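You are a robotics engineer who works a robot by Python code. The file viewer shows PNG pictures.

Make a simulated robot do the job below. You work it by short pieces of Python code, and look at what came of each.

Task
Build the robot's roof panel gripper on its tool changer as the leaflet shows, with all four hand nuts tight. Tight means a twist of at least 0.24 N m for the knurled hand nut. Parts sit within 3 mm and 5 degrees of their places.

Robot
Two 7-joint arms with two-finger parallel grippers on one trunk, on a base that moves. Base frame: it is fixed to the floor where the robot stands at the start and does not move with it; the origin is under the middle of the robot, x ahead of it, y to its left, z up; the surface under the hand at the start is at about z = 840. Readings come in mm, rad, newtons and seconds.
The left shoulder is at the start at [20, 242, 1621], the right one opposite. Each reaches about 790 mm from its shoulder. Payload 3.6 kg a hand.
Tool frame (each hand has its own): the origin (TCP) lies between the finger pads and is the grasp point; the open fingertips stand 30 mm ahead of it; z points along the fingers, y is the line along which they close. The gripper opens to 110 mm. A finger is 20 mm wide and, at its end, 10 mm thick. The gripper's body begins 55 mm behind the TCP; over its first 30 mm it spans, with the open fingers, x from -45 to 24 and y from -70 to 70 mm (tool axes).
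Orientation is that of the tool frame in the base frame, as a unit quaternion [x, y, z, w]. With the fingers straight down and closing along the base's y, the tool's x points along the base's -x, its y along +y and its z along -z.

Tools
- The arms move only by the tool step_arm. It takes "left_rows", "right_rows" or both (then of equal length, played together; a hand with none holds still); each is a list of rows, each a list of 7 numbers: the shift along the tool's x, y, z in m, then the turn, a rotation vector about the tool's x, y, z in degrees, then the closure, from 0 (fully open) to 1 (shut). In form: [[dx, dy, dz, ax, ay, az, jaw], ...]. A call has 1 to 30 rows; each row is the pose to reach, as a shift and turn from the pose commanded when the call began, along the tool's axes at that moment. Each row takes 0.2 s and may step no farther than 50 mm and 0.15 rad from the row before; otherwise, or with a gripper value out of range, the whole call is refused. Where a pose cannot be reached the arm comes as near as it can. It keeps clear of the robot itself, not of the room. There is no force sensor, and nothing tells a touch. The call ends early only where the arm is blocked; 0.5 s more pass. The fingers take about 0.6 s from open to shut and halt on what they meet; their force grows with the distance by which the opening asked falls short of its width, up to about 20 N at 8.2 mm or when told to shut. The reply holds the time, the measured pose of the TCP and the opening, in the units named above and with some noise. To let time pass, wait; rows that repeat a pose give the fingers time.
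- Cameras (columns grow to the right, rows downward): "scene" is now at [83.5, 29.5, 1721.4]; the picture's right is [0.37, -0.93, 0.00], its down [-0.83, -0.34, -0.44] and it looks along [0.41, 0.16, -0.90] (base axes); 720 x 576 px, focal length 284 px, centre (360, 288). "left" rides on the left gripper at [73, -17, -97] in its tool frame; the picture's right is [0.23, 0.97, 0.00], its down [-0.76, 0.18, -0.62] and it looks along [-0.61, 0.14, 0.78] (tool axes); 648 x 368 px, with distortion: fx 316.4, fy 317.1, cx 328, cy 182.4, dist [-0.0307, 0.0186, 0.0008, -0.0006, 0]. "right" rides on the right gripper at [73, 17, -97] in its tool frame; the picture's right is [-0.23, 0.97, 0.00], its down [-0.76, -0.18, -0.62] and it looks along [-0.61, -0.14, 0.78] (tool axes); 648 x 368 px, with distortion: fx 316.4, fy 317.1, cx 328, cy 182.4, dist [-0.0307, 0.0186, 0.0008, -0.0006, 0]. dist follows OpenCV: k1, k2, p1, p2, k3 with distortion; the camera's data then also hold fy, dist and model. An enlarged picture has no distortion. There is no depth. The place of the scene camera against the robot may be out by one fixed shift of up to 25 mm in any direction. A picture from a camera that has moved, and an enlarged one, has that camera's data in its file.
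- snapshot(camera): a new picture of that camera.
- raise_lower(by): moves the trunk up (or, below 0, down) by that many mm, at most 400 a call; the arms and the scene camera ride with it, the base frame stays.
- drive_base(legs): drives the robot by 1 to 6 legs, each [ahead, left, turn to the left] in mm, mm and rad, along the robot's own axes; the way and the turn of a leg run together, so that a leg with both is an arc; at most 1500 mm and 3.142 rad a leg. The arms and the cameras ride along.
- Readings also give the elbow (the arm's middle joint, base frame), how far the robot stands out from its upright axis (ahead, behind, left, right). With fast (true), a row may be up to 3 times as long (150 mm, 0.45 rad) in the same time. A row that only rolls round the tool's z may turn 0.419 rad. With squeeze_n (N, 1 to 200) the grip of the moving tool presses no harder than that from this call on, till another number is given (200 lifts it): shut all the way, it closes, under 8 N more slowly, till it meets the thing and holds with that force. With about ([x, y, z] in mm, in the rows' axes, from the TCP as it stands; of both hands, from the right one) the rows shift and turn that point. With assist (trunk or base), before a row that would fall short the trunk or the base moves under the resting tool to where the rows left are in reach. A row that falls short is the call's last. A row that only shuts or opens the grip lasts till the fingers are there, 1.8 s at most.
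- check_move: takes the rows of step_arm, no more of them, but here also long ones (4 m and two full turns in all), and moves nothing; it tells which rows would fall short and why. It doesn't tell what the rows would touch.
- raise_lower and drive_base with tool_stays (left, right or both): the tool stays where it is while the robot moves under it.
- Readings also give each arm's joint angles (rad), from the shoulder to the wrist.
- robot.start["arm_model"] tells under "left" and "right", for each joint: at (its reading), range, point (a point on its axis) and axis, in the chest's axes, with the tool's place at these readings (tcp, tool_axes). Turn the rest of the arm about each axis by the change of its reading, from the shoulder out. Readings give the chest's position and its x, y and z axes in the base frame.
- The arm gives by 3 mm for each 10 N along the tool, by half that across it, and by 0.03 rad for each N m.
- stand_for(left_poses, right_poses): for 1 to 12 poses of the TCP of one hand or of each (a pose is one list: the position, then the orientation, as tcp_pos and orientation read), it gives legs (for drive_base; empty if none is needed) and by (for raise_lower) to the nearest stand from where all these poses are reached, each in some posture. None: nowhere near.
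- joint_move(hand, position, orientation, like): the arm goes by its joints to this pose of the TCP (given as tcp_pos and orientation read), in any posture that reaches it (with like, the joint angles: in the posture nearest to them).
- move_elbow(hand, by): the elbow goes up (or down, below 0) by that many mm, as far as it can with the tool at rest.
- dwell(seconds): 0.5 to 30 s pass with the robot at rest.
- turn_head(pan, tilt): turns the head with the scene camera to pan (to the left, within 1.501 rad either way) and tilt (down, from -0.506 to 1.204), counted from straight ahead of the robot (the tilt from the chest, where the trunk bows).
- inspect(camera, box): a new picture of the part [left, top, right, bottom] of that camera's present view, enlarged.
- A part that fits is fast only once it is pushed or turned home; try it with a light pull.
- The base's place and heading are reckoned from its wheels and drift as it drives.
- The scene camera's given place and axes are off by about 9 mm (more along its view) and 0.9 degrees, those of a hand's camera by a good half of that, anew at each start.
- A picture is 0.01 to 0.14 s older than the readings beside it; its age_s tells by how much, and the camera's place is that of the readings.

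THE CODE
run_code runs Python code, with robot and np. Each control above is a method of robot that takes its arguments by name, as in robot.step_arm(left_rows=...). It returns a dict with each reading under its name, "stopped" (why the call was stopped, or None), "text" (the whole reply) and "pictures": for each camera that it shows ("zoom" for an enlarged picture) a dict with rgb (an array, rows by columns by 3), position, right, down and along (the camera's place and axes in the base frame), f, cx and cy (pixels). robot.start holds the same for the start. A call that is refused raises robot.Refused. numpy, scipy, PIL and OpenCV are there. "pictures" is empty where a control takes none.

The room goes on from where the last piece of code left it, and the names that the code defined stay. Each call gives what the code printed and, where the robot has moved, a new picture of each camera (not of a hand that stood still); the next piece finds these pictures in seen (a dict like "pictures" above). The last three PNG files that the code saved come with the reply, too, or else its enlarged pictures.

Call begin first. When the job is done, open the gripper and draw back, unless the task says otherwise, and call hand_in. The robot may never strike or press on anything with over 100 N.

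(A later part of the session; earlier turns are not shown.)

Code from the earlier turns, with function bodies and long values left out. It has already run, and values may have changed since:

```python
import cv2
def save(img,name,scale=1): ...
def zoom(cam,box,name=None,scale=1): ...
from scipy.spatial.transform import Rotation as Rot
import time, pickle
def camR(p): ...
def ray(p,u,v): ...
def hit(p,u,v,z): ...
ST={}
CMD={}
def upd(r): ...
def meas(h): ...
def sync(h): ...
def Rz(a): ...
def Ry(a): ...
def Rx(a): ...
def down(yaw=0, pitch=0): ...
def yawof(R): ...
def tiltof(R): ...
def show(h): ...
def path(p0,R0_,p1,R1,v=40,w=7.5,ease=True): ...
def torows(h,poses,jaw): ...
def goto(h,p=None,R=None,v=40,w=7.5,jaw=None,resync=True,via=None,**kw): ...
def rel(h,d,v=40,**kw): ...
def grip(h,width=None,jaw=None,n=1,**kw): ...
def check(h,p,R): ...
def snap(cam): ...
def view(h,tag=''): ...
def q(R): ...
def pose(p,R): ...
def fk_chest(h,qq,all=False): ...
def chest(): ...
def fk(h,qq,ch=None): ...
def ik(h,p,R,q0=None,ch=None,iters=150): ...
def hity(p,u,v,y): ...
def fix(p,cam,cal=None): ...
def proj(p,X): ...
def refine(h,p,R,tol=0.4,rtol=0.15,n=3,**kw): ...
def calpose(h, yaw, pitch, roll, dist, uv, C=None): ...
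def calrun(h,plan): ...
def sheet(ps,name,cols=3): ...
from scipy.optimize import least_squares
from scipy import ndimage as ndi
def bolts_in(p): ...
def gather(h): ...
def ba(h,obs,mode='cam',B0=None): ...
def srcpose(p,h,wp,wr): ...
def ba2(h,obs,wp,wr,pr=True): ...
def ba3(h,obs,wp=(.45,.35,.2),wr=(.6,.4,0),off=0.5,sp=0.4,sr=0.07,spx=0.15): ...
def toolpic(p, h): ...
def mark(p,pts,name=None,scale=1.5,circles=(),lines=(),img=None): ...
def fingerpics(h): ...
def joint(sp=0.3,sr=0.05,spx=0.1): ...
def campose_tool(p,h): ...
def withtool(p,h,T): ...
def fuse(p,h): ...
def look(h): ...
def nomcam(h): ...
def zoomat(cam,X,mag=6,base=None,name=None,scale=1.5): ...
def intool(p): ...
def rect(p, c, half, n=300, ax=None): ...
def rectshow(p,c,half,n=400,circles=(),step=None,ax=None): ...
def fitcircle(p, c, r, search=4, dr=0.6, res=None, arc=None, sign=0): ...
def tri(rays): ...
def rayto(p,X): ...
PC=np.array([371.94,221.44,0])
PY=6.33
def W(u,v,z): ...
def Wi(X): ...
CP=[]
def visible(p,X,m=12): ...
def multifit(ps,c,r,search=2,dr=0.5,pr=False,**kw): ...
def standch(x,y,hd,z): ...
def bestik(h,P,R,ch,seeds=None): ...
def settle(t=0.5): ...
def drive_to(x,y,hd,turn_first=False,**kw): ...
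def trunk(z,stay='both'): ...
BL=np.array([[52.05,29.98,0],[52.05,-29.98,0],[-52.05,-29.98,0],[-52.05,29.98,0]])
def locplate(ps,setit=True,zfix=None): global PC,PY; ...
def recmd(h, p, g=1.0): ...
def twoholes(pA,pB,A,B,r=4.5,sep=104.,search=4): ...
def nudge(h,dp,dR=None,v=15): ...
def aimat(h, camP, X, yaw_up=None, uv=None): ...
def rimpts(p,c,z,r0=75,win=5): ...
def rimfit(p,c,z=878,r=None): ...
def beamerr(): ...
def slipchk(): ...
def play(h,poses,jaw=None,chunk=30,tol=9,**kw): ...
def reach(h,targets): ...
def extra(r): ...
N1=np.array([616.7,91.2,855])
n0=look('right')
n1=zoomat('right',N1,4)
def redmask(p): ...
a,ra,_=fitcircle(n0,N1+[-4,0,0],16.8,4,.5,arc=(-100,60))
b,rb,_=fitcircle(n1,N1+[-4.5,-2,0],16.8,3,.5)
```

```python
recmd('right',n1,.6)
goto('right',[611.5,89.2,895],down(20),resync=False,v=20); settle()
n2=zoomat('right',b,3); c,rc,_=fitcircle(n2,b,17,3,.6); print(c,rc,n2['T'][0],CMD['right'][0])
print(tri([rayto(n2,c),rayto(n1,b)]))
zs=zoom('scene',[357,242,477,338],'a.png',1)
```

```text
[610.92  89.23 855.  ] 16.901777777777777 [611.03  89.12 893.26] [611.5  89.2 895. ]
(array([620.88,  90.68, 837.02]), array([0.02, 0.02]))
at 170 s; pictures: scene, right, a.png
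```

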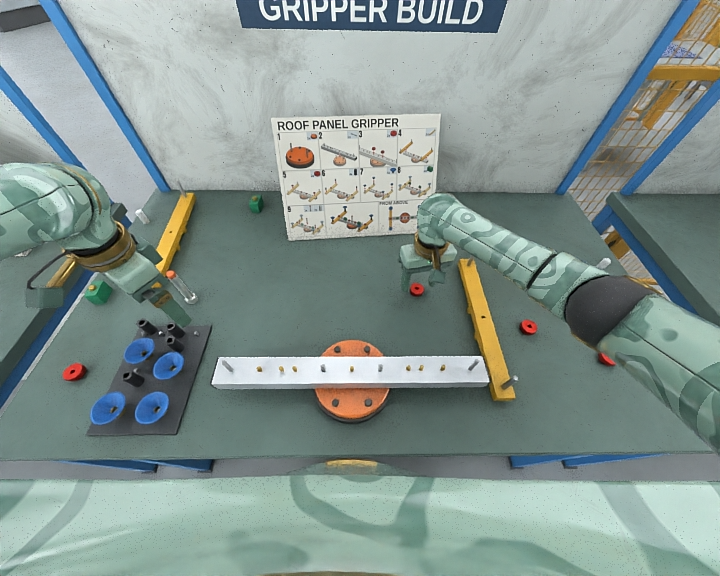

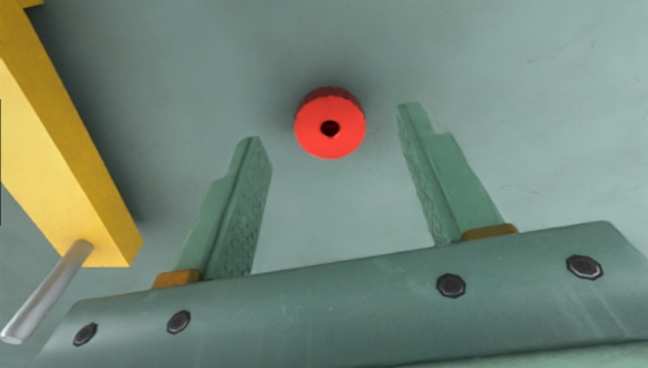

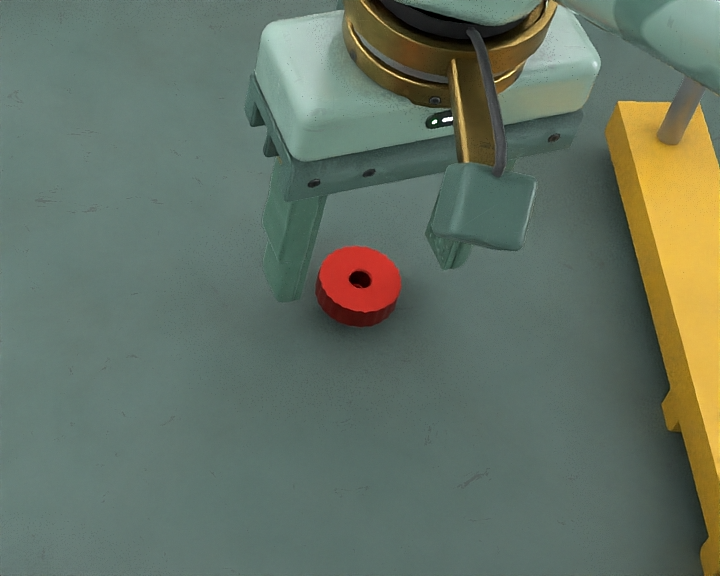

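```python
goto('right',[611.5,89.2,900],down(110),resync=False,w=15,v=20) if 0 else None
def roll_path(h,p1,dyaw,step=18):
    p0,Rc=CMD[h]; n=max(1,int(np.ceil(abs(dyaw)/step))); p1=np.array(p1,float)
    return [(p0+(p1-p0)*(i+1)/n,Rc@Rz(-dyaw*(i+1)/n)) for i in range(n)]
play('right',roll_path('right',CMD['right'][0],100)); settle(); show('right')
n3=zoomat('right',b,3); d,rd,_=fitcircle(n3,b,17,4,.6); print(d,rd,n3['T'][0],CMD['right'][0])
print(tri([rayto(n2,c),rayto(n3,d),rayto(n1,b)]))
```

```text
right pos [611.5  88.1 895.4] yaw 119.74 zax [-0.001, 0.003, -1.0] w 60.2 q [0.991, 0.323, -1.15, 1.098, 1.494, -1.742, -0.771] t 172.0 stop None
[609.95  90.12 855.  ] 17.034222222222223 [611.01  88.41 895.35] [611.5  89.2 895. ]
(array([610.39,  89.06, 857.06]), array([0.53, 0.1 , 0.61]))
at 172 s; pictures: scene, right, 284_zoom.png
```

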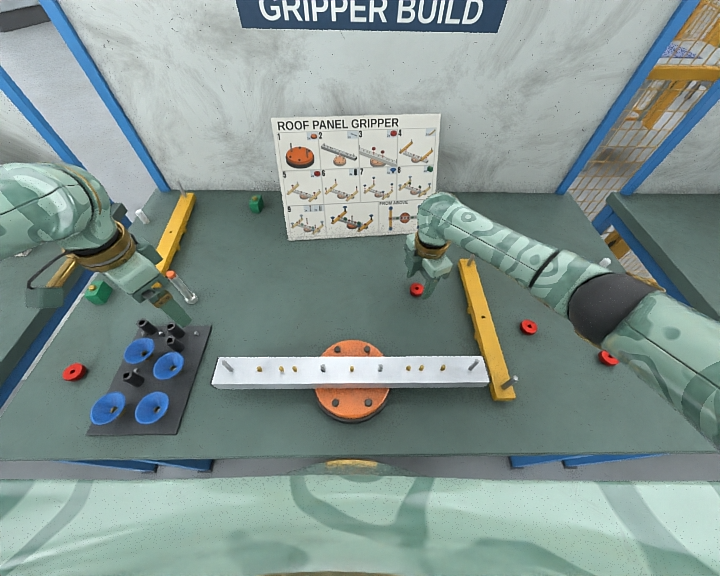

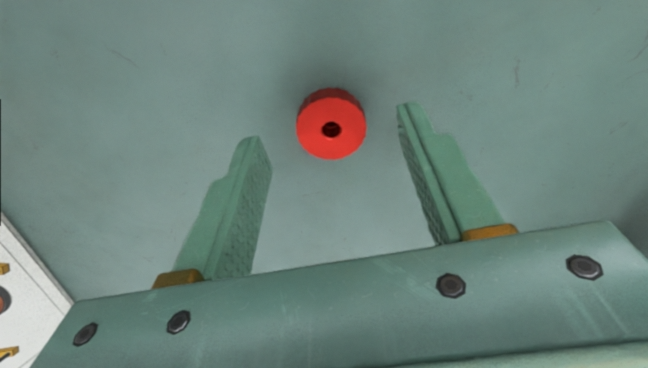

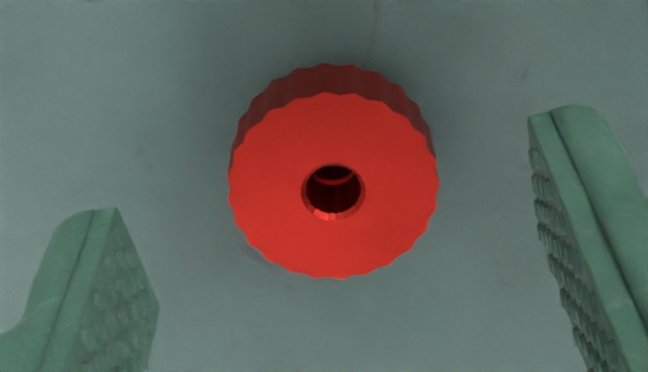

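```python
NH=16.5; NR=16.8
def part_err(h,X,r,search=3,dr=.4,mag=0,**kw):
    g=look(h) if mag==0 else zoomat(h,X,mag)
    c,rr,sc=fitcircle(g,X,r,search,dr,**kw); Tp,TR=g['T']
    a=Tp+TR[:,2]*(c[2]-Tp[2])/TR[2,2]; e=c-a
    print('part',c,'r %.2f sc %.1f'%(rr,sc),'tool',Tp,'err',e[:2],'in tool',TR.T@(c-Tp)); return e,c,g
def center(h,X,r,tol=.35,n=4,gain=.65,**kw):
    for i in range(n):
        e,X,g=part_err(h,X,r,**kw)
        if np.linalg.norm(e)<tol or i==n-1: break
        nudge(h,gain*e); settle()
    return X,g
N1=np.array([610.4,89.1,840+NH])
goto('right',[610.6,89.5,876],CMD['right'][1],resync=False,v=10); grip('right',44); settle()
N1,g=center('right',N1,NR)
```

```text
part [609.69  90.48 856.5 ] r 16.80 sc 8.2 tool [610.08  89.48 876.49] err [-0.35  0.91] in tool [-0.96 -0.14 19.99]
part [609.76  90.48 856.5 ] r 16.80 sc 8.3 tool [610.08  89.42 876.48] err [-0.29  0.97] in tool [-0.98 -0.23 19.99]
part [610.27  89.81 856.5 ] r 16.77 sc 7.9 tool [609.82  90.12 875.57] err [ 0.49 -0.4 ] in tool [ 0.59 -0.23 19.07]
part [610.34  89.78 856.5 ] r 16.77 sc 8.4 tool [609.88  90.02 875.57] err [ 0.49 -0.33] in tool [ 0.53 -0.26 19.07]
at 177 s; pictures: scene, right
```

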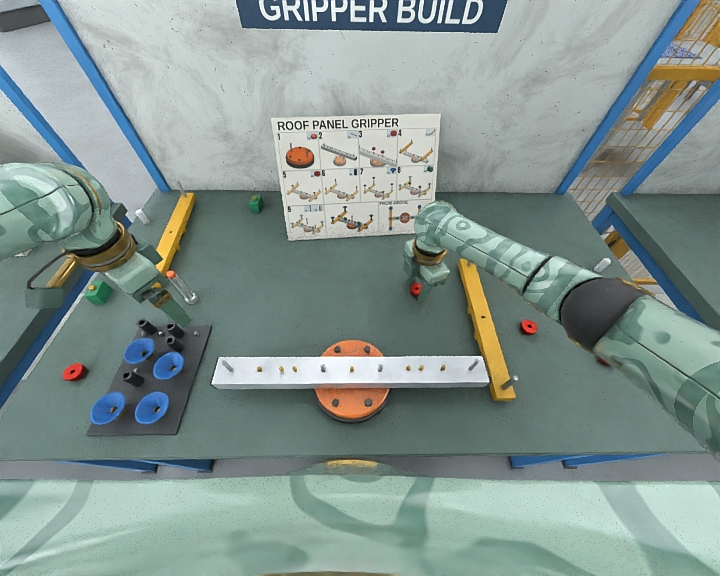

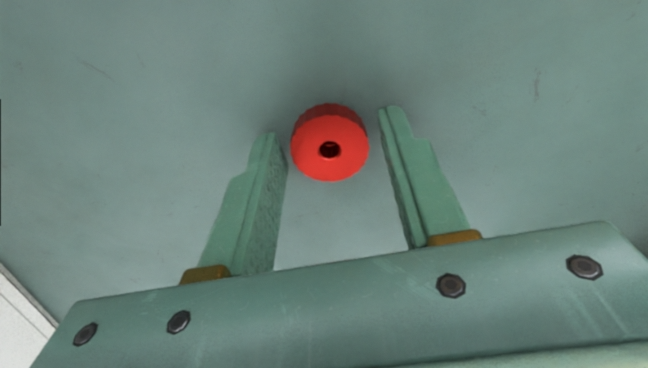

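```python
grip('right',jaw=1.0); show('right')
rel('right',[0,0,25],v=12); settle()
g=zoomat('right',CMD['right'][0]+[0,0,-19],3); t=intool(g); print(fitcircle(t,[0.5,0,19.1],16.8,2,.4),fitcircle(t,[0.5,0,19.1],5.1,2,.3))
goto('right',W(0,-45,1005),down(110),resync=False,via=[([600,90,1000],down(115))],v=30); settle(); show('right')
g=look('right'); locplate([g],setit=False)
```

```text
right pos [610.8  88.1 876.6] yaw 119.74 zax [-0.002, 0.004, -1.0] w 33.1 q [0.972, 0.297, -1.154, 1.037, 1.456, -1.686, -0.82] t 177.1 stop None
(array([ 0.62, -0.09, 19.1 ]), np.float64(16.708000000000002), 9.832041723960499) (array([ 0.5 , -0.07, 19.1 ]), np.float64(5.166816816816817), 7.128474893101583)
right pos [ 374.1  179.  1004.3] yaw 110.11 zax [-0.001, -0.002, -1.0] w 33.1 q [1.145, 0.377, -1.496, 2.11, 1.847, -2.108, 0.592] t 182.6 stop None
plate [369.85 222.32 882.7    5.7 ] n 1 rms 2.9250954342447156e-07
at 183 s; pictures: scene, right, 303_zoom.png
```

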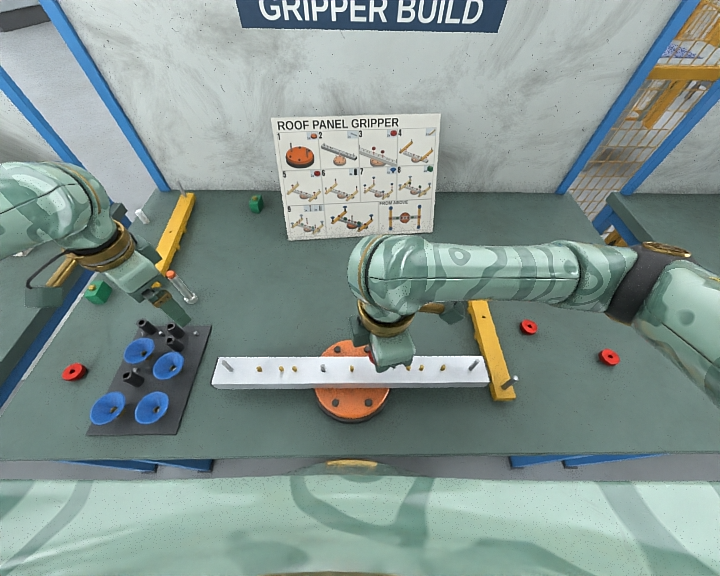

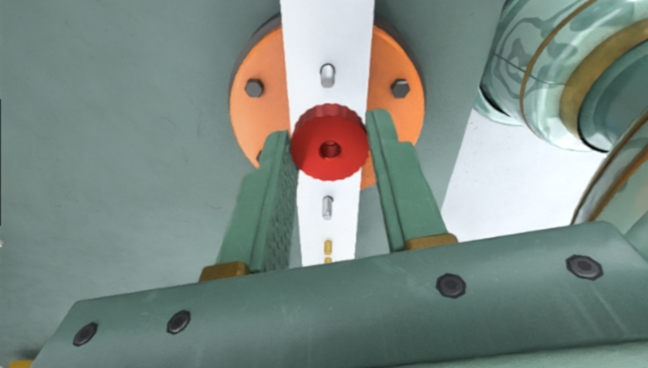

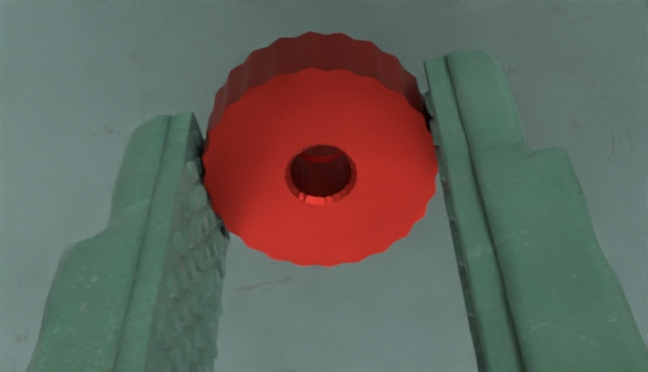

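```python
def boltat(p,X,search=6):
    n=160; half=16; im=rect(p,X,half,n).astype(float); R_,G_,B_=im[...,0],im[...,1],im[...,2]
    org=(R_-B_>50)&(R_-G_>30)&(G_-B_>8)
    if org.sum()<3000: return None
    hi=np.percentile(R_[org],30); dark=(R_<0.5*(hi+75))&(im.sum(2)>0)
    lab,k=ndi.label(dark); l=lab[n//2,n//2]
    if l==0: return None
    b=ndi.binary_fill_holes(lab==l); ring=ndi.binary_dilation(b,iterations=6)&~ndi.binary_dilation(b,iterations=3)
    area=b.sum()*(2*half/n)**2
    if org[ring].mean()<0.93 or not 110<area<260: return None
    yy,xx=np.nonzero(b); s=2*half/n
    return np.array(X)+[-(yy.mean()+.5-n/2)*s,-(xx.mean()+.5-n/2)*s,0]
def free(p,X,m=4):
    # is X clear of the gripper body in the picture of a hand camera?
    Tp,TR=p['T']; x=TR.T@(np.array(X)-Tp); c=TR.T@(p['position']-Tp)
    if not visible(p,X,6): return False
    s=(-55-c[2])/(x[2]-c[2]); return (c+(x-c)*s)[0]>24+m
FEAT={'bolt%d'%i:('bolt',b+[0,0,882.7],0) for i,b in enumerate(BL)}
FEAT.update(studL=('circ',np.array([0.1,52,930.75]),2.9),studR=('circ',np.array([0.1,-52,930.75]),2.9))
def regist(ps,names,search=2.5,pr=True,sz=0.6,syaw=0.15,sxy=5):
    ps=ps if isinstance(ps,list) else [ps]; ob=[]
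    for p in ps:
        for nm in names:
            kind,loc,r=FEAT[nm]; X=W(*loc)
            if 'T' in p and not free(p,X): continue
            c=boltat(p,X) if kind=='bolt' else fitcircle(p,X,r,search,.25)[0]
            if c is not None: ob.append((nm,X,rayto(p,c)))
    c0=np.mean([o[1] for o in ob],0)
    T=lambda x,X:c0+Rz(x[3])@(X-c0)+x[:3]
    def f(x): return np.concatenate([np.cross(T(x,X)-o,d)/0.12 for nm,X,(o,d) in ob]+[[x[0]/sxy,x[1]/sxy,x[2]/sz,x[3]/syaw]])
    s=least_squares(f,np.zeros(4),loss='soft_l1',f_scale=2)
    if pr: print('regist',s.x,{nm:round(float(np.linalg.norm(np.cross(T(s.x,X)-o,d))),2) for nm,X,(o,d) in ob})
    return (lambda u,v,z:T(s.x,W(u,v,z))),s.x
def setplate(Wc,x):
    global PC,PY
    c=Wc(0,0,0); PC=np.array([c[0],c[1],0]); PY+=x[3]; print('PC',PC,'PY %.2f'%PY)
BOLTS=['bolt0','bolt1','bolt2','bolt3']
Wc,x=regist(g,BOLTS+['studL','studR'],search=4,syaw=1); setplate(Wc,x)
play('right',roll_path('right',CMD['right'][0],175)); settle(); show('right')
g=look('right'); Wc,x=regist(g,BOLTS+['studR'],search=3)
```

```text
regist [-0.53 -0.02 -2.08 -0.13] {'bolt1': 0.14, 'bolt2': 0.33, 'studL': 0.1, 'studR': 0.62}
PC [370.13 222.76   0.  ] PY 6.33
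right pos [ 375.4  178.8 1003.6] yaw -75.30 zax [0.003, 0.0, -1.0] w 33.1 q [0.92, 0.339, -1.279, 2.108, 1.92, -2.438, -2.363] t 186.0 stop None
regist [ 0.56 -1.32 -2.17 -0.11] {'bolt1': 0.23, 'bolt2': 0.25, 'studR': 2.89}
at 186 s; pictures: scene, right
```

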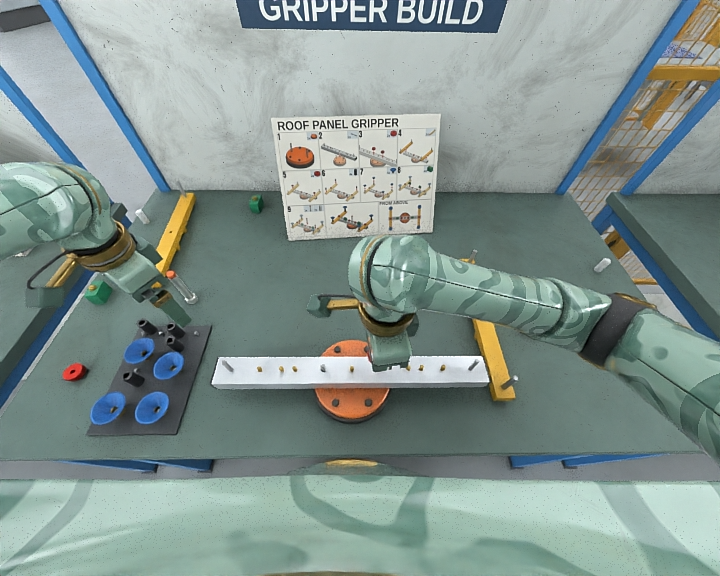

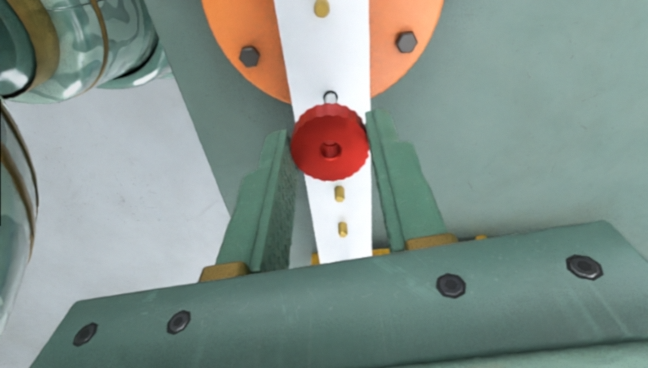

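```python
sv=(PC.copy(),PY); PC=np.array([371.94,221.44,0]); PY=6.33
for i in(5,6,16,17,4): regist(CP[i],['bolt0','bolt1','bolt2','bolt3'],sz=5); regist(CP[i],['bolt1','bolt2'],sz=5)
PC,PY=sv
zb=[zoomat('right',W(*FEAT[b][1]),5) for b in('bolt1','bolt2')]
regist(zb,['bolt1','bolt2'],sz=5); regist(g,['bolt1','bolt2'],sz=5)
print(bolts_in(g),[proj(g,boltat(g,W(*FEAT[b][1]))) for b in('bolt1','bolt2')])
sheet([rectshow(zb[0],W(*FEAT['bolt1'][1]),14,300),rectshow(zb[1],W(*FEAT['bolt2'][1]),14,300)],'a.png')
```

```text
regist [ 0.02 -0.14 -0.02  0.01] {'bolt0': 0.06, 'bolt1': 0.07, 'bolt2': 0.03, 'bolt3': 0.03}
regist [ 0.01 -0.14 -0.07  0.04] {'bolt1': 0.02, 'bolt2': 0.02}
regist [ 0.04 -0.08 -0.07  0.03] {'bolt0': 0.05, 'bolt1': 0.08, 'bolt2': 0.06, 'bolt3': 0.03}
regist [0.01 0.06 0.15 0.04] {'bolt1': 0.01, 'bolt2': 0.01}
regist [-0.04  0.14 -0.16  0.  ] {'bolt0': 0.04, 'bolt1': 0.03, 'bolt2': 0.04, 'bolt3': 0.04}
regist [-0.06  0.12 -0.2   0.01] {'bolt1': 0.0, 'bolt2': 0.0}
regist [-0.    0.06 -0.05 -0.01] {'bolt0': 0.07, 'bolt1': 0.09, 'bolt2': 0.06, 'bolt3': 0.03}
regist [ 0.01  0.06 -0.33 -0.  ] {'bolt1': 0.0, 'bolt2': 0.0}
regist [ 0.09 -0.1  -0.06  0.02] {'bolt0': 0.05, 'bolt1': 0.09, 'bolt2': 0.1, 'bolt3': 0.07}
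regist [-0.01  0.1   0.25  0.05] {'bolt1': 0.02, 'bolt2': 0.02}
regist [ 0.74 -1.31 -1.53  0.02] {'bolt1': 0.01, 'bolt2': 0.01}
regist [ 0.78 -1.43 -2.09 -0.06] {'bolt1': 0.02, 'bolt2': 0.02}
[(array([249.43,  55.63]), np.float64(340.8679775280899))] [array([405.6 ,  42.03]), array([249.96,  56.34])]
at 186 s; pictures: a.png
```

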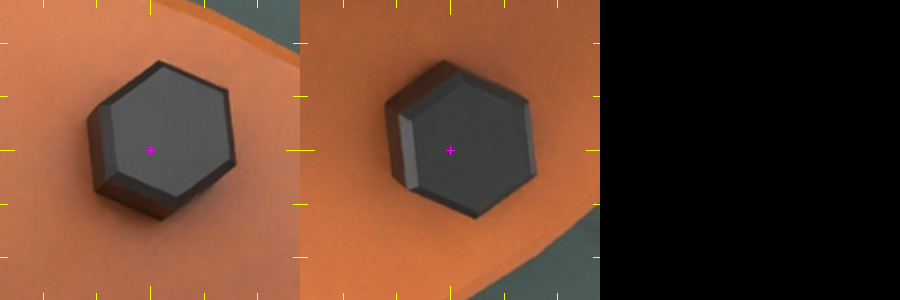

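```python
PZ=0.0
def W(u,v,z): return PC+Rz(PY)@np.array([u,v,z+PZ],float)
def Wi(X): return Rz(-PY)@(np.array(X)-PC)-[0,0,PZ]
def setplate(Wc,x,g=1.0):
    global PC,PY,PZ
    d=Wc(0,0,900)-W(0,0,900); PC=PC+g*np.array([d[0],d[1],0]); PZ+=g*d[2]; PY+=g*x[3]; print('PC',PC,'PY %.2f PZ %.2f'%(PY,PZ))
Wc,x=regist(zb,['bolt1','bolt2'],sz=5); setplate(Wc,x,.7)
P,R,yp=aimat('left',W(80,245,1010),W(0,-52,945),uv=(318,110)); print(P,Wi(P),yp,reach('left',[(P,R)]))
print(ik('left',P,R))
```

```text
regist [ 0.74 -1.31 -1.53  0.02] {'bolt1': 0.01, 'bolt2': 0.01}
PC [370.64 221.85   0.  ] PY 6.35 PZ -1.07
[ 413.05  352.02 1007.89] [  56.54  124.68 1008.96] [-102.66   52.55] every row is in reach
(array([ 0.56,  0.76, -0.74,  1.84,  2.21, -1.59, -0.76]), np.float64(0.010251974618875233), np.float64(0.0015772972895584441))
at 186 s; pictures: scene
```

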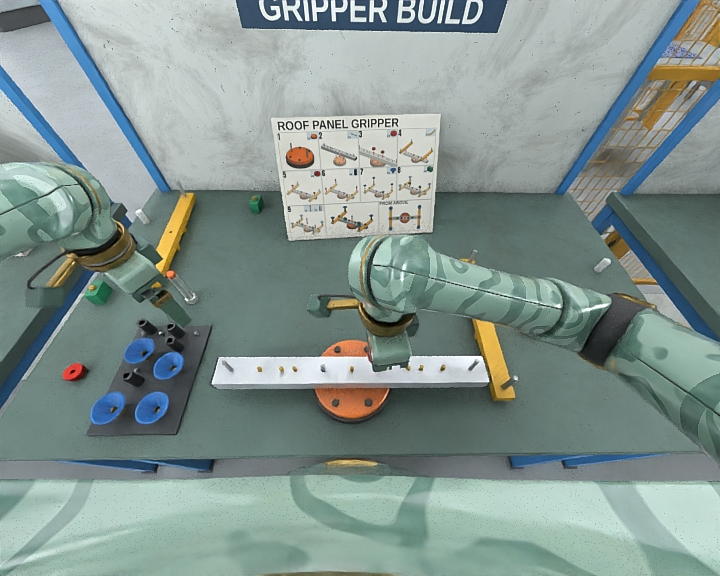

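```python
P,R,yp=aimat('left',W(85,280,1012),W(0,-52,945),uv=(318,110))
goto('left',P,R,resync=False,via=[(W(85,260,1035),down(-80,25))]); settle(); show('left')
zl=zoomat('left',W(0,-48,965),4,name='a.png')
```

```text
left pos [ 415.3  389.  1012. ] yaw -101.80 zax [-0.16, -0.787, -0.595] w 110.3 q [0.522, 0.833, -0.67, 1.817, 2.302, -1.634, -0.82] t 190.7 stop None
at 191 s; pictures: scene, left, a.png
```

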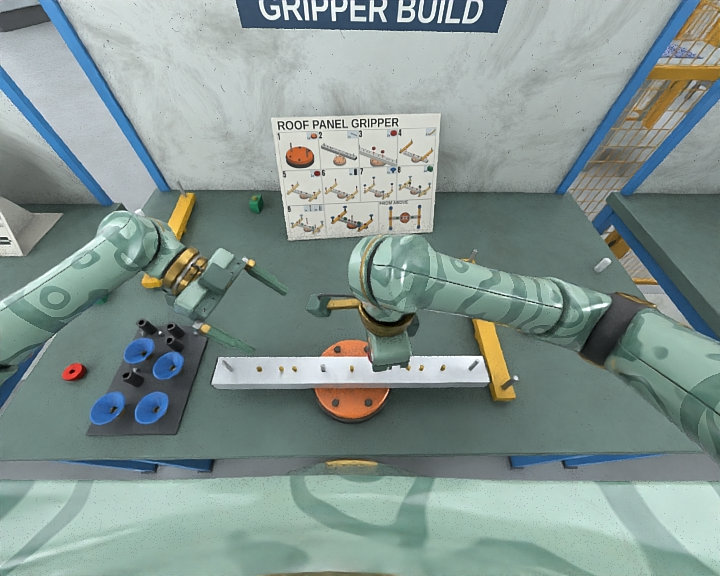

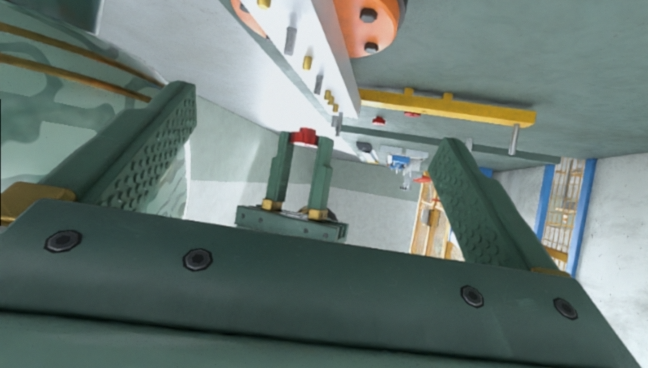

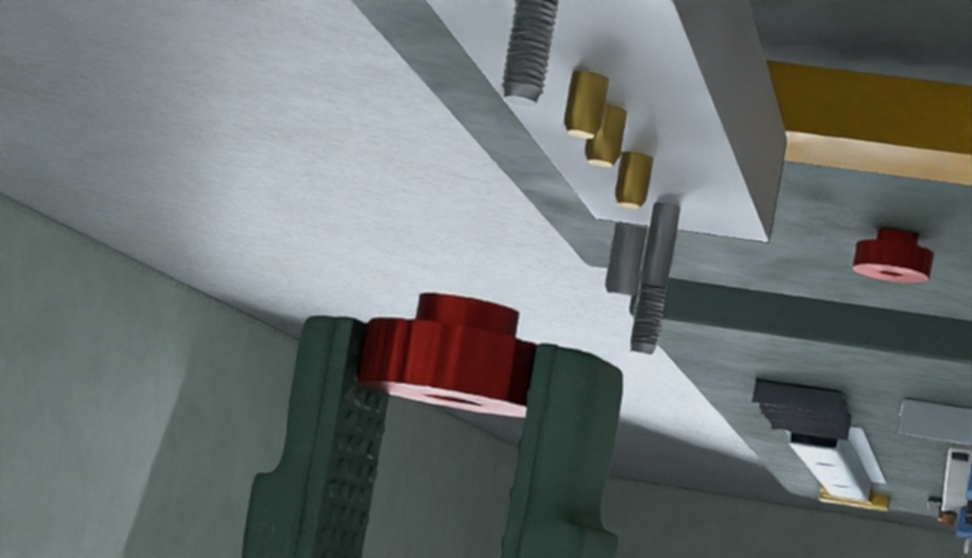

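```python
def sideax(p,X):
    d=np.array(X)-p['position']; d[2]=0; d/=np.linalg.norm(d); return np.array([0,0,1.]),np.cross([0,0,1.],d)
def side(p,X,half=30,n=480): return rectshow(p,X,half,n,ax=sideax(p,X))
Tp,TR=g['T']; Xn=Tp+TR@[.55,0,30]
zl1=zoomat('left',Xn,6); zl2=zoomat('left',W(0,-52,920),6)
print(Xn,Wi(Xn))
sheet([side(zl1,Xn,30),side(zl2,W(0,-52,920),30)],'a.png',2)
```

```text
[375.38 179.26 974.24] [  0.01 -42.85 975.31]
at 191 s; pictures: a.png
```

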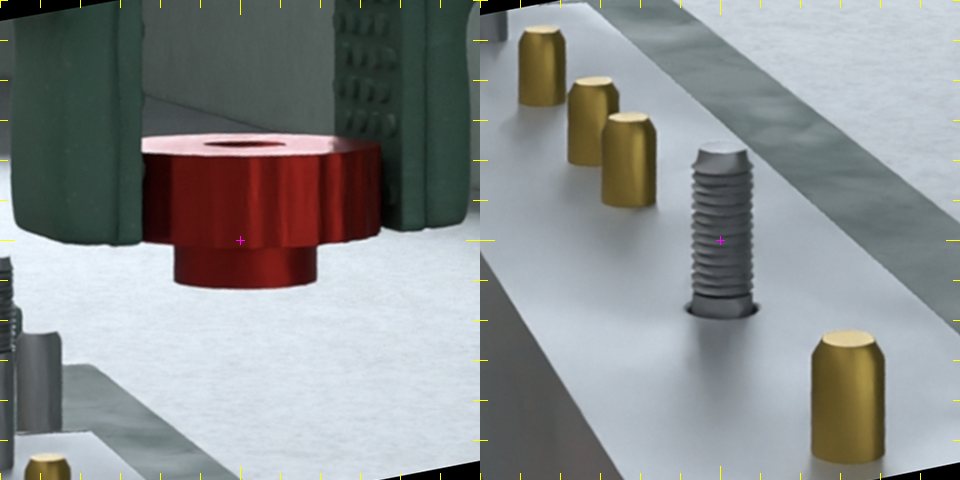

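```python
NH=17.5
def align(h,off,tgt,names,tol=.4,n=5,gain=.6,zoomed=False,**kw):
    # bring the held point (tool frame: off) over the plate point tgt, using features in the same picture
    for i in range(n):
        g=look(h); Wc,x=regist(g,names,sz=1.0,**kw); Tp,TR=g['T']; b=Tp+TR@np.array(off); e=Wc(*tgt)-b
        print('err uvz',Rz(-PY)@e,'tilt',TR[:2,2]*1000)
        if np.linalg.norm(e[:2])<tol or i==n-1: break
        nudge(h,np.r_[e[:2]*(gain if np.linalg.norm(e[:2])<2.5 else .85),0],v=10); settle()
    return e,g,Wc
OFF=np.array([0.9,-0.1,35.9])
tgt=W(0.1,-52,930.75+4)-CMD['right'][1]@OFF
nudge('right',np.r_[(tgt-g['T'][0])[:2],0]); rel('right',[0,0,tgt[2]-g['T'][0][2]],v=10); settle()
e,g,Wc=align('right',OFF,(0.1,-52,930.75),['bolt1','bolt2'])
zl=zoomat('left',W(0,-52,935),6); sheet([side(zl,W(0,-52,935),25,500)],'a.png',1)
```

```text
regist [-0.62 -0.16 -0.01  0.01] {'bolt1': 0.01, 'bolt2': 0.01}
err uvz [ 0.1  -0.23 -5.41] tilt [1.09 0.53]
at 193 s; pictures: scene, right, a.png
```

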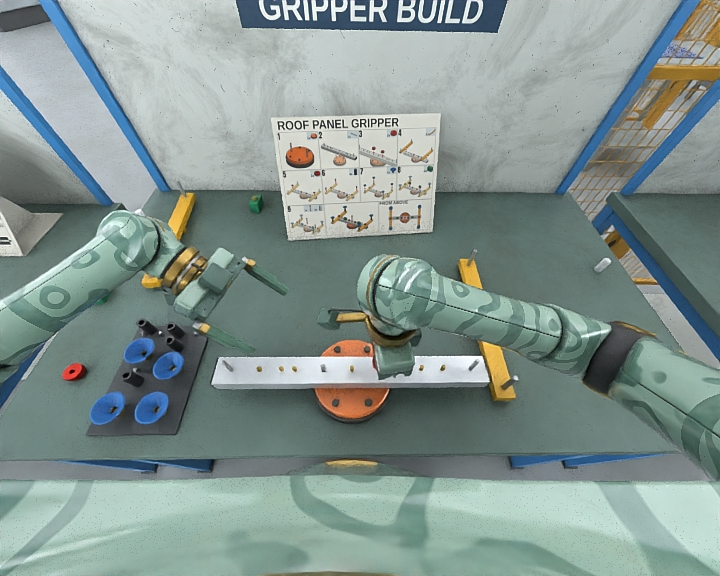

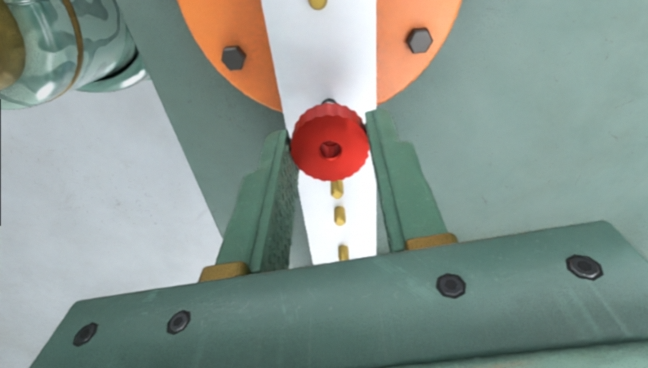

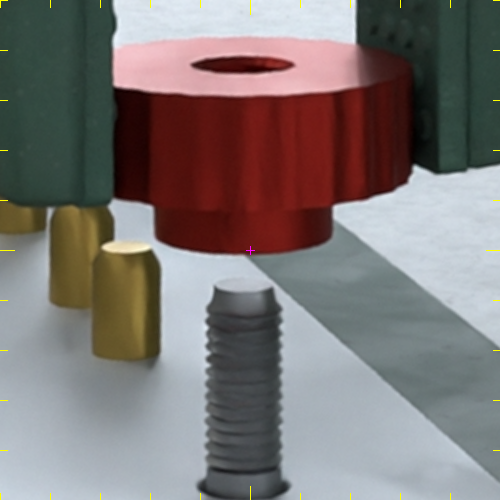

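```python
def nutside(cam,X,half=25,n=500):
    z=zoomat(cam,X,6); im=rect(z,X,half,n,ax=sideax(z,X)).astype(float); s=n/2/half
    red=(im[...,0]>1.25*im[...,1]+6)&(im[...,0]>1.15*im[...,2]+4)&(im[...,1]<im[...,2]*1.35+8)
    red=ndi.binary_opening(red,iterations=2); cols=red[:,int(n/2-3*s):int(n/2+3*s)].mean(1)>.6
    ys=np.nonzero(cols)[0]
    bot=X[2]-PZ+(n/2-ys.max()-1)/s if len(ys) else np.nan
    return bot,side(z,X,half,n)
ims=[]
for dz in(-7,-3,-3,-3):
    rel('right',[0,0,dz],v=1.5); settle()
    b,im=nutside('left',W(0,-52,930)); ims.append(im)
    print('cmd z %.1f meas %.1f boss front edge %.2f'%(CMD['right'][0][2],meas('right')[0][2],b),meas('right')[0][:2]-CMD['right'][0][:2])
    if meas('right')[0][2]-CMD['right'][0][2]>2.2: break
sheet(ims,'a.png',2)
```

```text
cmd z 963.3 meas 964.7 boss front edge 927.70 [-1.02 -0.59]
cmd z 960.3 meas 960.3 boss front edge 923.70 [0.08 1.11]
cmd z 957.3 meas 957.0 boss front edge 920.70 [-0.72 -0.19]
cmd z 954.3 meas 954.6 boss front edge 917.90 [0.78 0.31]
at 199 s; pictures: scene, right, a.png
```

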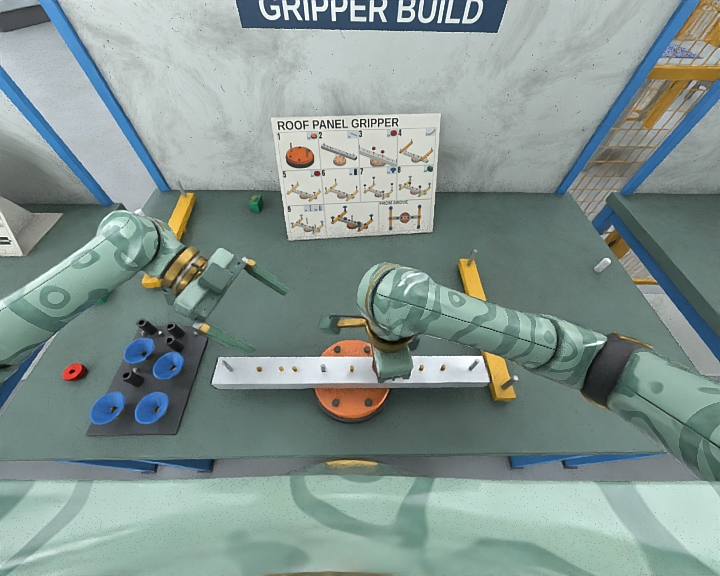

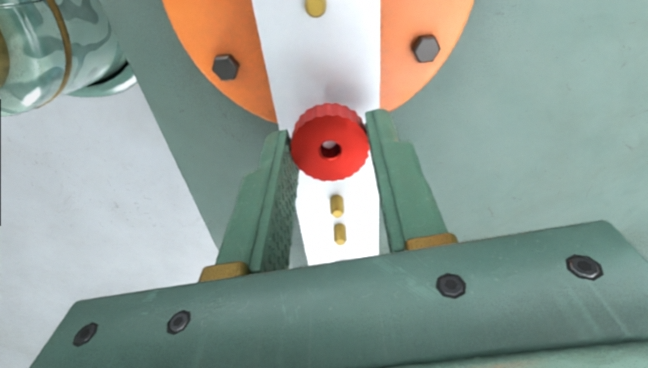

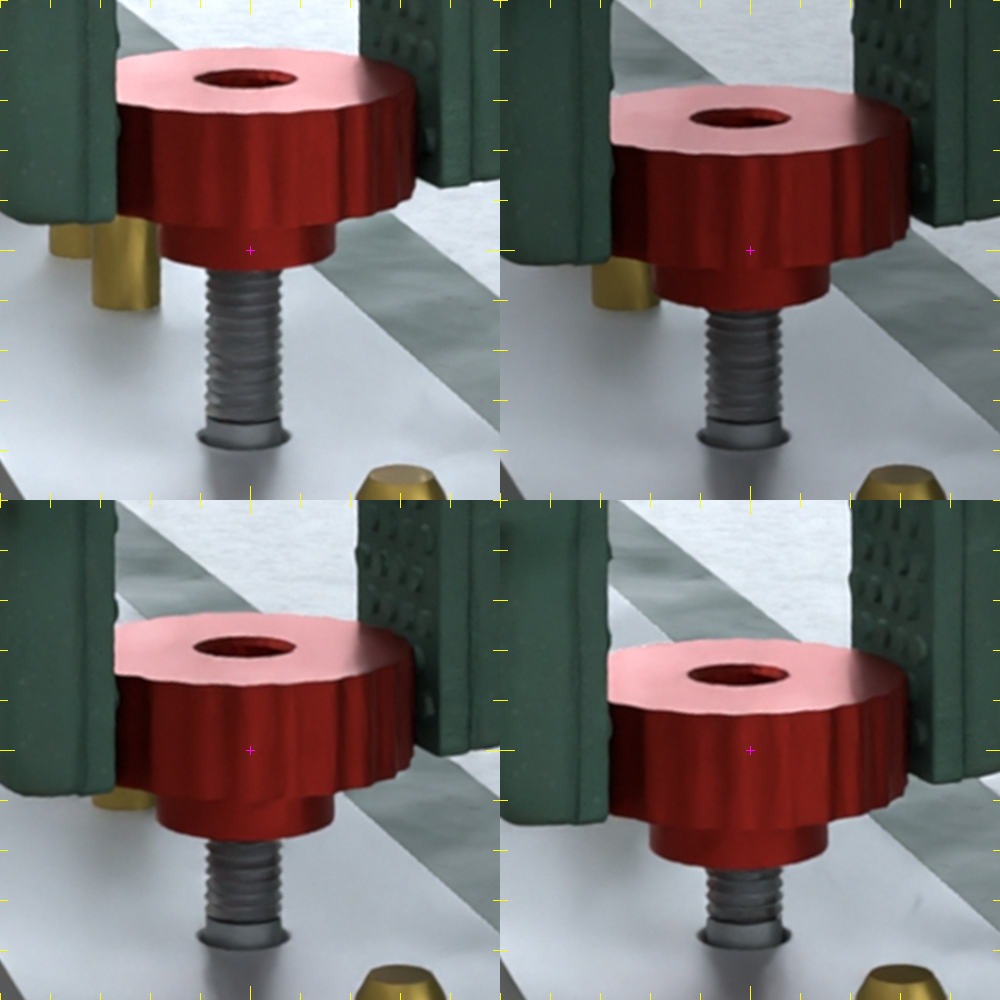

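```python
ims=[]; prev=b
for dz in(-2,-2,-2,-2):
    rel('right',[0,0,dz],v=1.0); settle()
    b,im=nutside('left',W(0,-52,930)); ims.append(im)
    print('cmd z %.1f meas %.1f boss front edge %.2f'%(CMD['right'][0][2],meas('right')[0][2],b),meas('right')[0][:2]-CMD['right'][0][:2])
    if prev-b<0.6: break
    prev=b
sheet(ims[-2:],'a.png',2)
```

```text
cmd z 952.3 meas 953.6 boss front edge 915.70 [-0.52 -0.59]
cmd z 950.3 meas 951.1 boss front edge 913.30 [0.78 0.61]
cmd z 948.3 meas 951.1 boss front edge 913.30 [0.78 0.61]
at 203 s; pictures: scene, right, a.png
```

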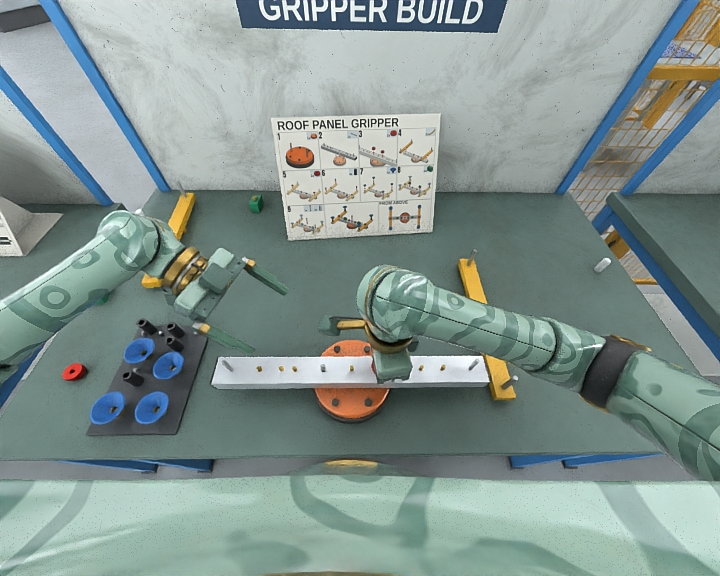

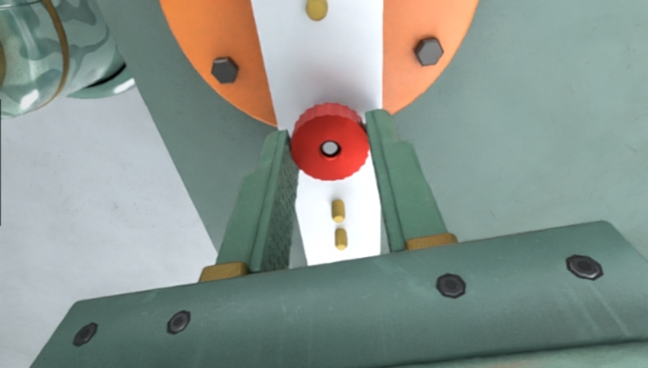

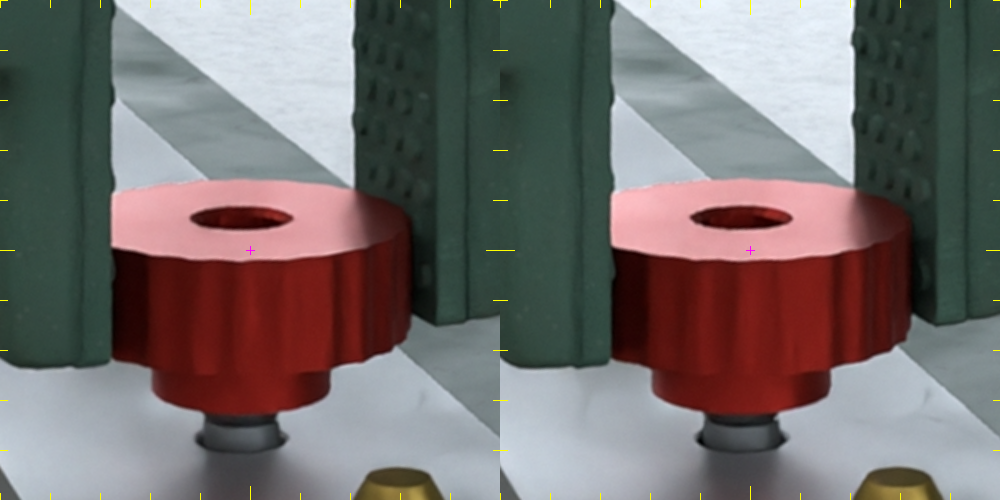

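```python
def twist(h,deg,off=(0,0,0),pitch=1.25,step=8):
    # deg>0: clockwise seen from above (about the tool's +z)
    p0,Rc=CMD[h]; off=np.array([off[0],off[1],0.]); c=p0+Rc@off; n=int(np.ceil(abs(deg)/step)); poses=[]
    for i in range(1,n+1):
        a=deg*i/n; R=Rc@Rz(a); poses.append((c-R@off+Rc[:,2]*pitch*a/360,R))
    return play(h,poses,tol=9)
def lag(h):
    pm,Rm=meas(h); return np.degrees(Rot.from_matrix(Rm.T@CMD[h][1]).as_rotvec()[2])
rel('right',[0,0,0.7],v=1)
for a in(100,180):
    twist('right',a,OFF); settle(); b,im=nutside('left',W(0,-52,930)); ims.append(im)
    print('cmd z %.1f meas %.1f boss front edge %.2f lag %.2f'%(CMD['right'][0][2],meas('right')[0][2],b,lag('right')),meas('right')[0][:2]-CMD['right'][0][:2]); show('right')
sheet(ims[-2:],'a.png',2)
```

```text
cmd z 948.7 meas 951.2 boss front edge 913.00 lag 0.16 [ 0.69 -0.16]
right pos [376.5 169.2 951.2] yaw -174.84 zax [-0.0, 0.002, -1.0] w 33.1 q [0.796, 0.377, -1.295, 2.044, 1.663, -2.283, -0.84] t 207.0 stop None
cmd z 948.1 meas 950.4 boss front edge 912.40 lag 0.39 [-0.08  0.59]
right pos [377.5 170.3 950.4] yaw 5.39 zax [0.002, 0.0, -1.0] w 33.1 q [0.894, 0.394, -1.4, 2.035, 1.648, -2.157, 2.283] t 212.7 stop None
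at 213 s; pictures: scene, right, a.png
```

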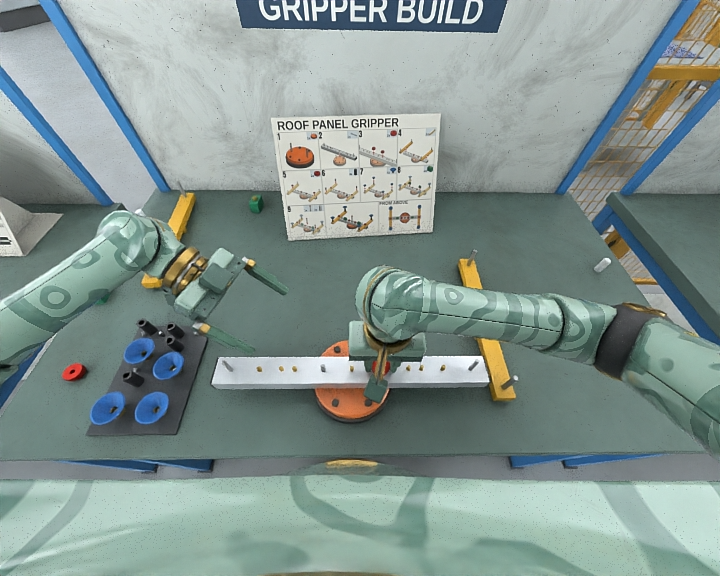

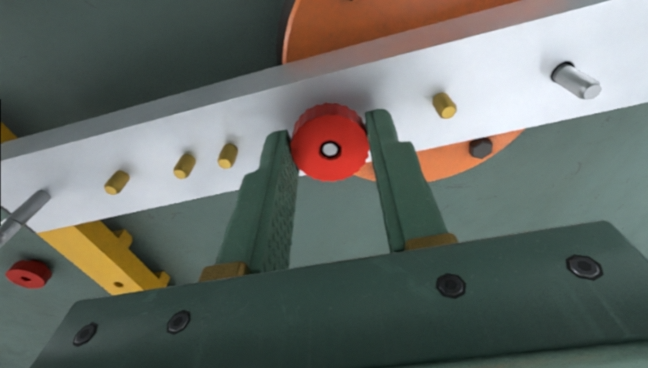

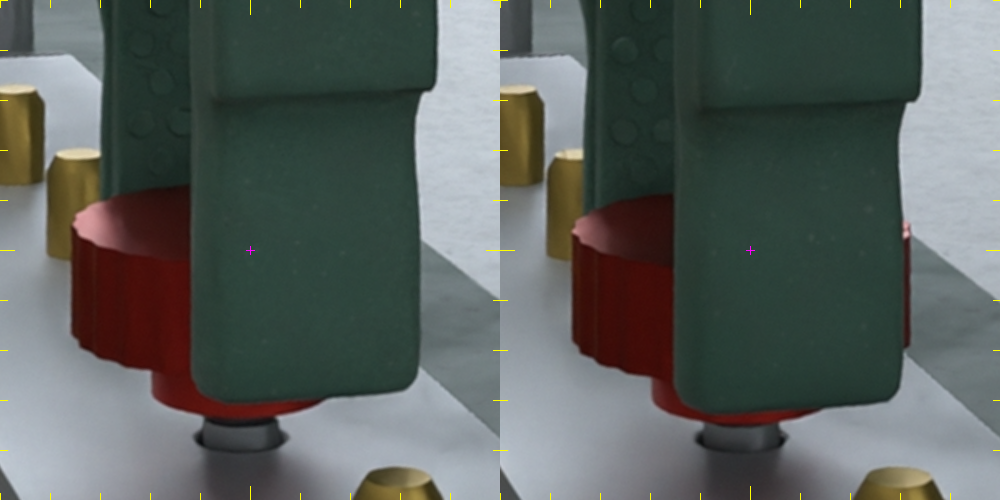

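```python
def knurl(h,zt=19.0):
    # nut centre and knurl phase (deg, mod 15) in the tool frame
    g=zoomat(h,meas(h)[0]+meas(h)[1]@[0,0,zt],3); t=intool(g)
    c,r,sc=fitcircle(t,[0.3,0,zt],16.75,2.5,.4)
    k=(zt-t['position'][2])*16.68/r+t['position'][2]   # height from the apparent size
    f=redmask(t); a=np.radians(np.arange(128,233,.5)); rr=np.arange(r-2,r+2,.05); rad=[]
    for ai in a:
        uv=proj(t,np.c_[c[0]+rr*np.cos(ai),c[1]+rr*np.sin(ai),zt+0*rr])-.5
        v=cv2.remap(f,uv[None,:,0].astype(np.float32),uv[None,:,1].astype(np.float32),cv2.INTER_LINEAR)[0]
        lo,hi=v[-8:].mean(),v[:8].mean(); rad.append(np.clip((v-lo)/(hi-lo+1e-6),0,1).sum()*.05)
    rad=np.array(rad); rad-=np.polyval(np.polyfit(a,rad,2),a)
    amp={N:abs((rad*np.exp(-1j*N*a)).mean()) for N in(20,22,24,26,28)}; N=24
    ph=(-np.degrees(np.angle((rad*np.exp(-1j*N*a)).sum()))/N)%(360/N)
    return c,k,ph,amp,g
def stroke(h,j_from=-2.6,j_to=2.6,turn=None,pr=True):
    grip(h,46)
    back=np.degrees(ST[h+'_joint angles'][6]-j_from)
    play(h,roll_path(h,CMD[h][0],back,22)); settle()
    c,k,ph,amp,g=knurl(h)
    c2=hit(intool(g),*proj(intool(g),c),k); d=CMD[h][1]@np.array([c2[0],c2[1],k-19.0])
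    if np.hypot(*c2[:2])>.6 or abs(k-19)>1.0:
        nudge(h,.7*d); settle(); c,k,ph,amp,g=knurl(h); c2=hit(intool(g),*proj(intool(g),c),k)
    grip(h,jaw=1.0)
    a=turn if turn is not None else np.degrees(j_to-ST[h+'_joint angles'][6])
    twist(h,a,c2); settle(); c_,k_,ph_,_,_=knurl(h)
    if pr: print('stroke %.0f deg; nut in tool before'%a,c2,'phase %.1f -> %.1f'%(ph,ph_),'z after %.1f lag %.2f w %.1f'%(k_,lag(h),ST[h+'_gripper_width']),'tcp z',meas(h)[0][2],CMD[h][0][2])
    return a
print(knurl('right')[:4])
rel('right',[0,0,1.5],v=1)
t0=time.time()
stroke('right'); b,im=nutside('left',W(0,-52,930)); print(b,time.time()-t0); sheet([im],'a.png',1)
```

```text
(array([ 0.71, -0.13, 19.  ]), np.float64(18.949902675127703), np.float64(7.797554450533529), {20: np.float64(0.004729983449277916), 22: np.float64(0.0564153600878021), 24: np.float64(0.09906915463965019), 26: np.float64(0.04653844843367034), 28: np.float64(0.023975461469992528)})
stroke 297 deg; nut in tool before [ 0.12  0.03 18.31] phase 3.7 -> 4.5 z after 19.2 lag -0.09 w 32.4 tcp z 949.0 948.7224601321849
911.8 38.512532234191895
at 229 s; pictures: scene, right, a.png
```

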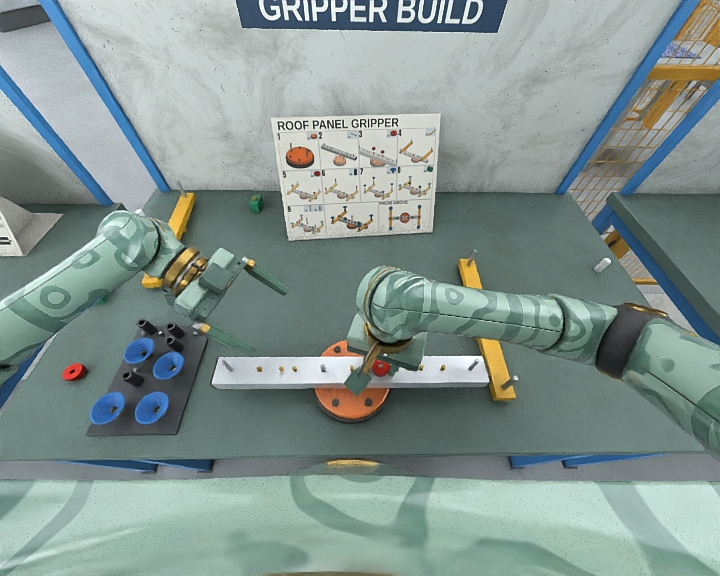

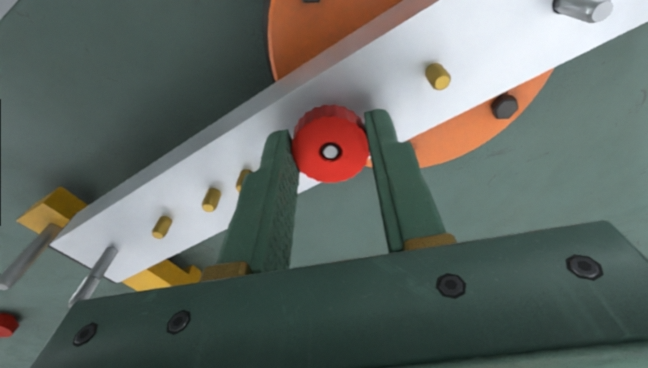

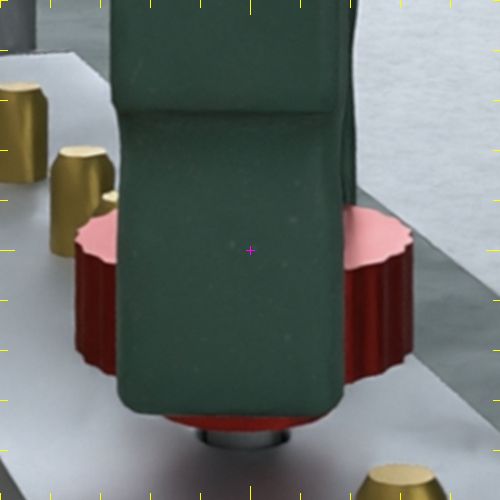

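```python
ims=[]
for i in range(2):
    stroke('right',j_from=-2.7,j_to=2.5); b,im=nutside('left',W(0,-52,930)); print(b); ims.append(im)
sheet(ims,'a.png',2)
```

```text
stroke 296 deg; nut in tool before [-0.07  0.01 19.38] phase 6.7 -> 6.8 z after 19.8 lag -0.13 w 32.3 tcp z 949.1 947.6931255377381
910.6
stroke 297 deg; nut in tool before [-0.34  0.45 19.16] phase 4.1 -> 5.0 z after 19.8 lag -0.31 w 32.2 tcp z 948.3 946.6620004501815
909.4
at 257 s; pictures: scene, right, a.png
```

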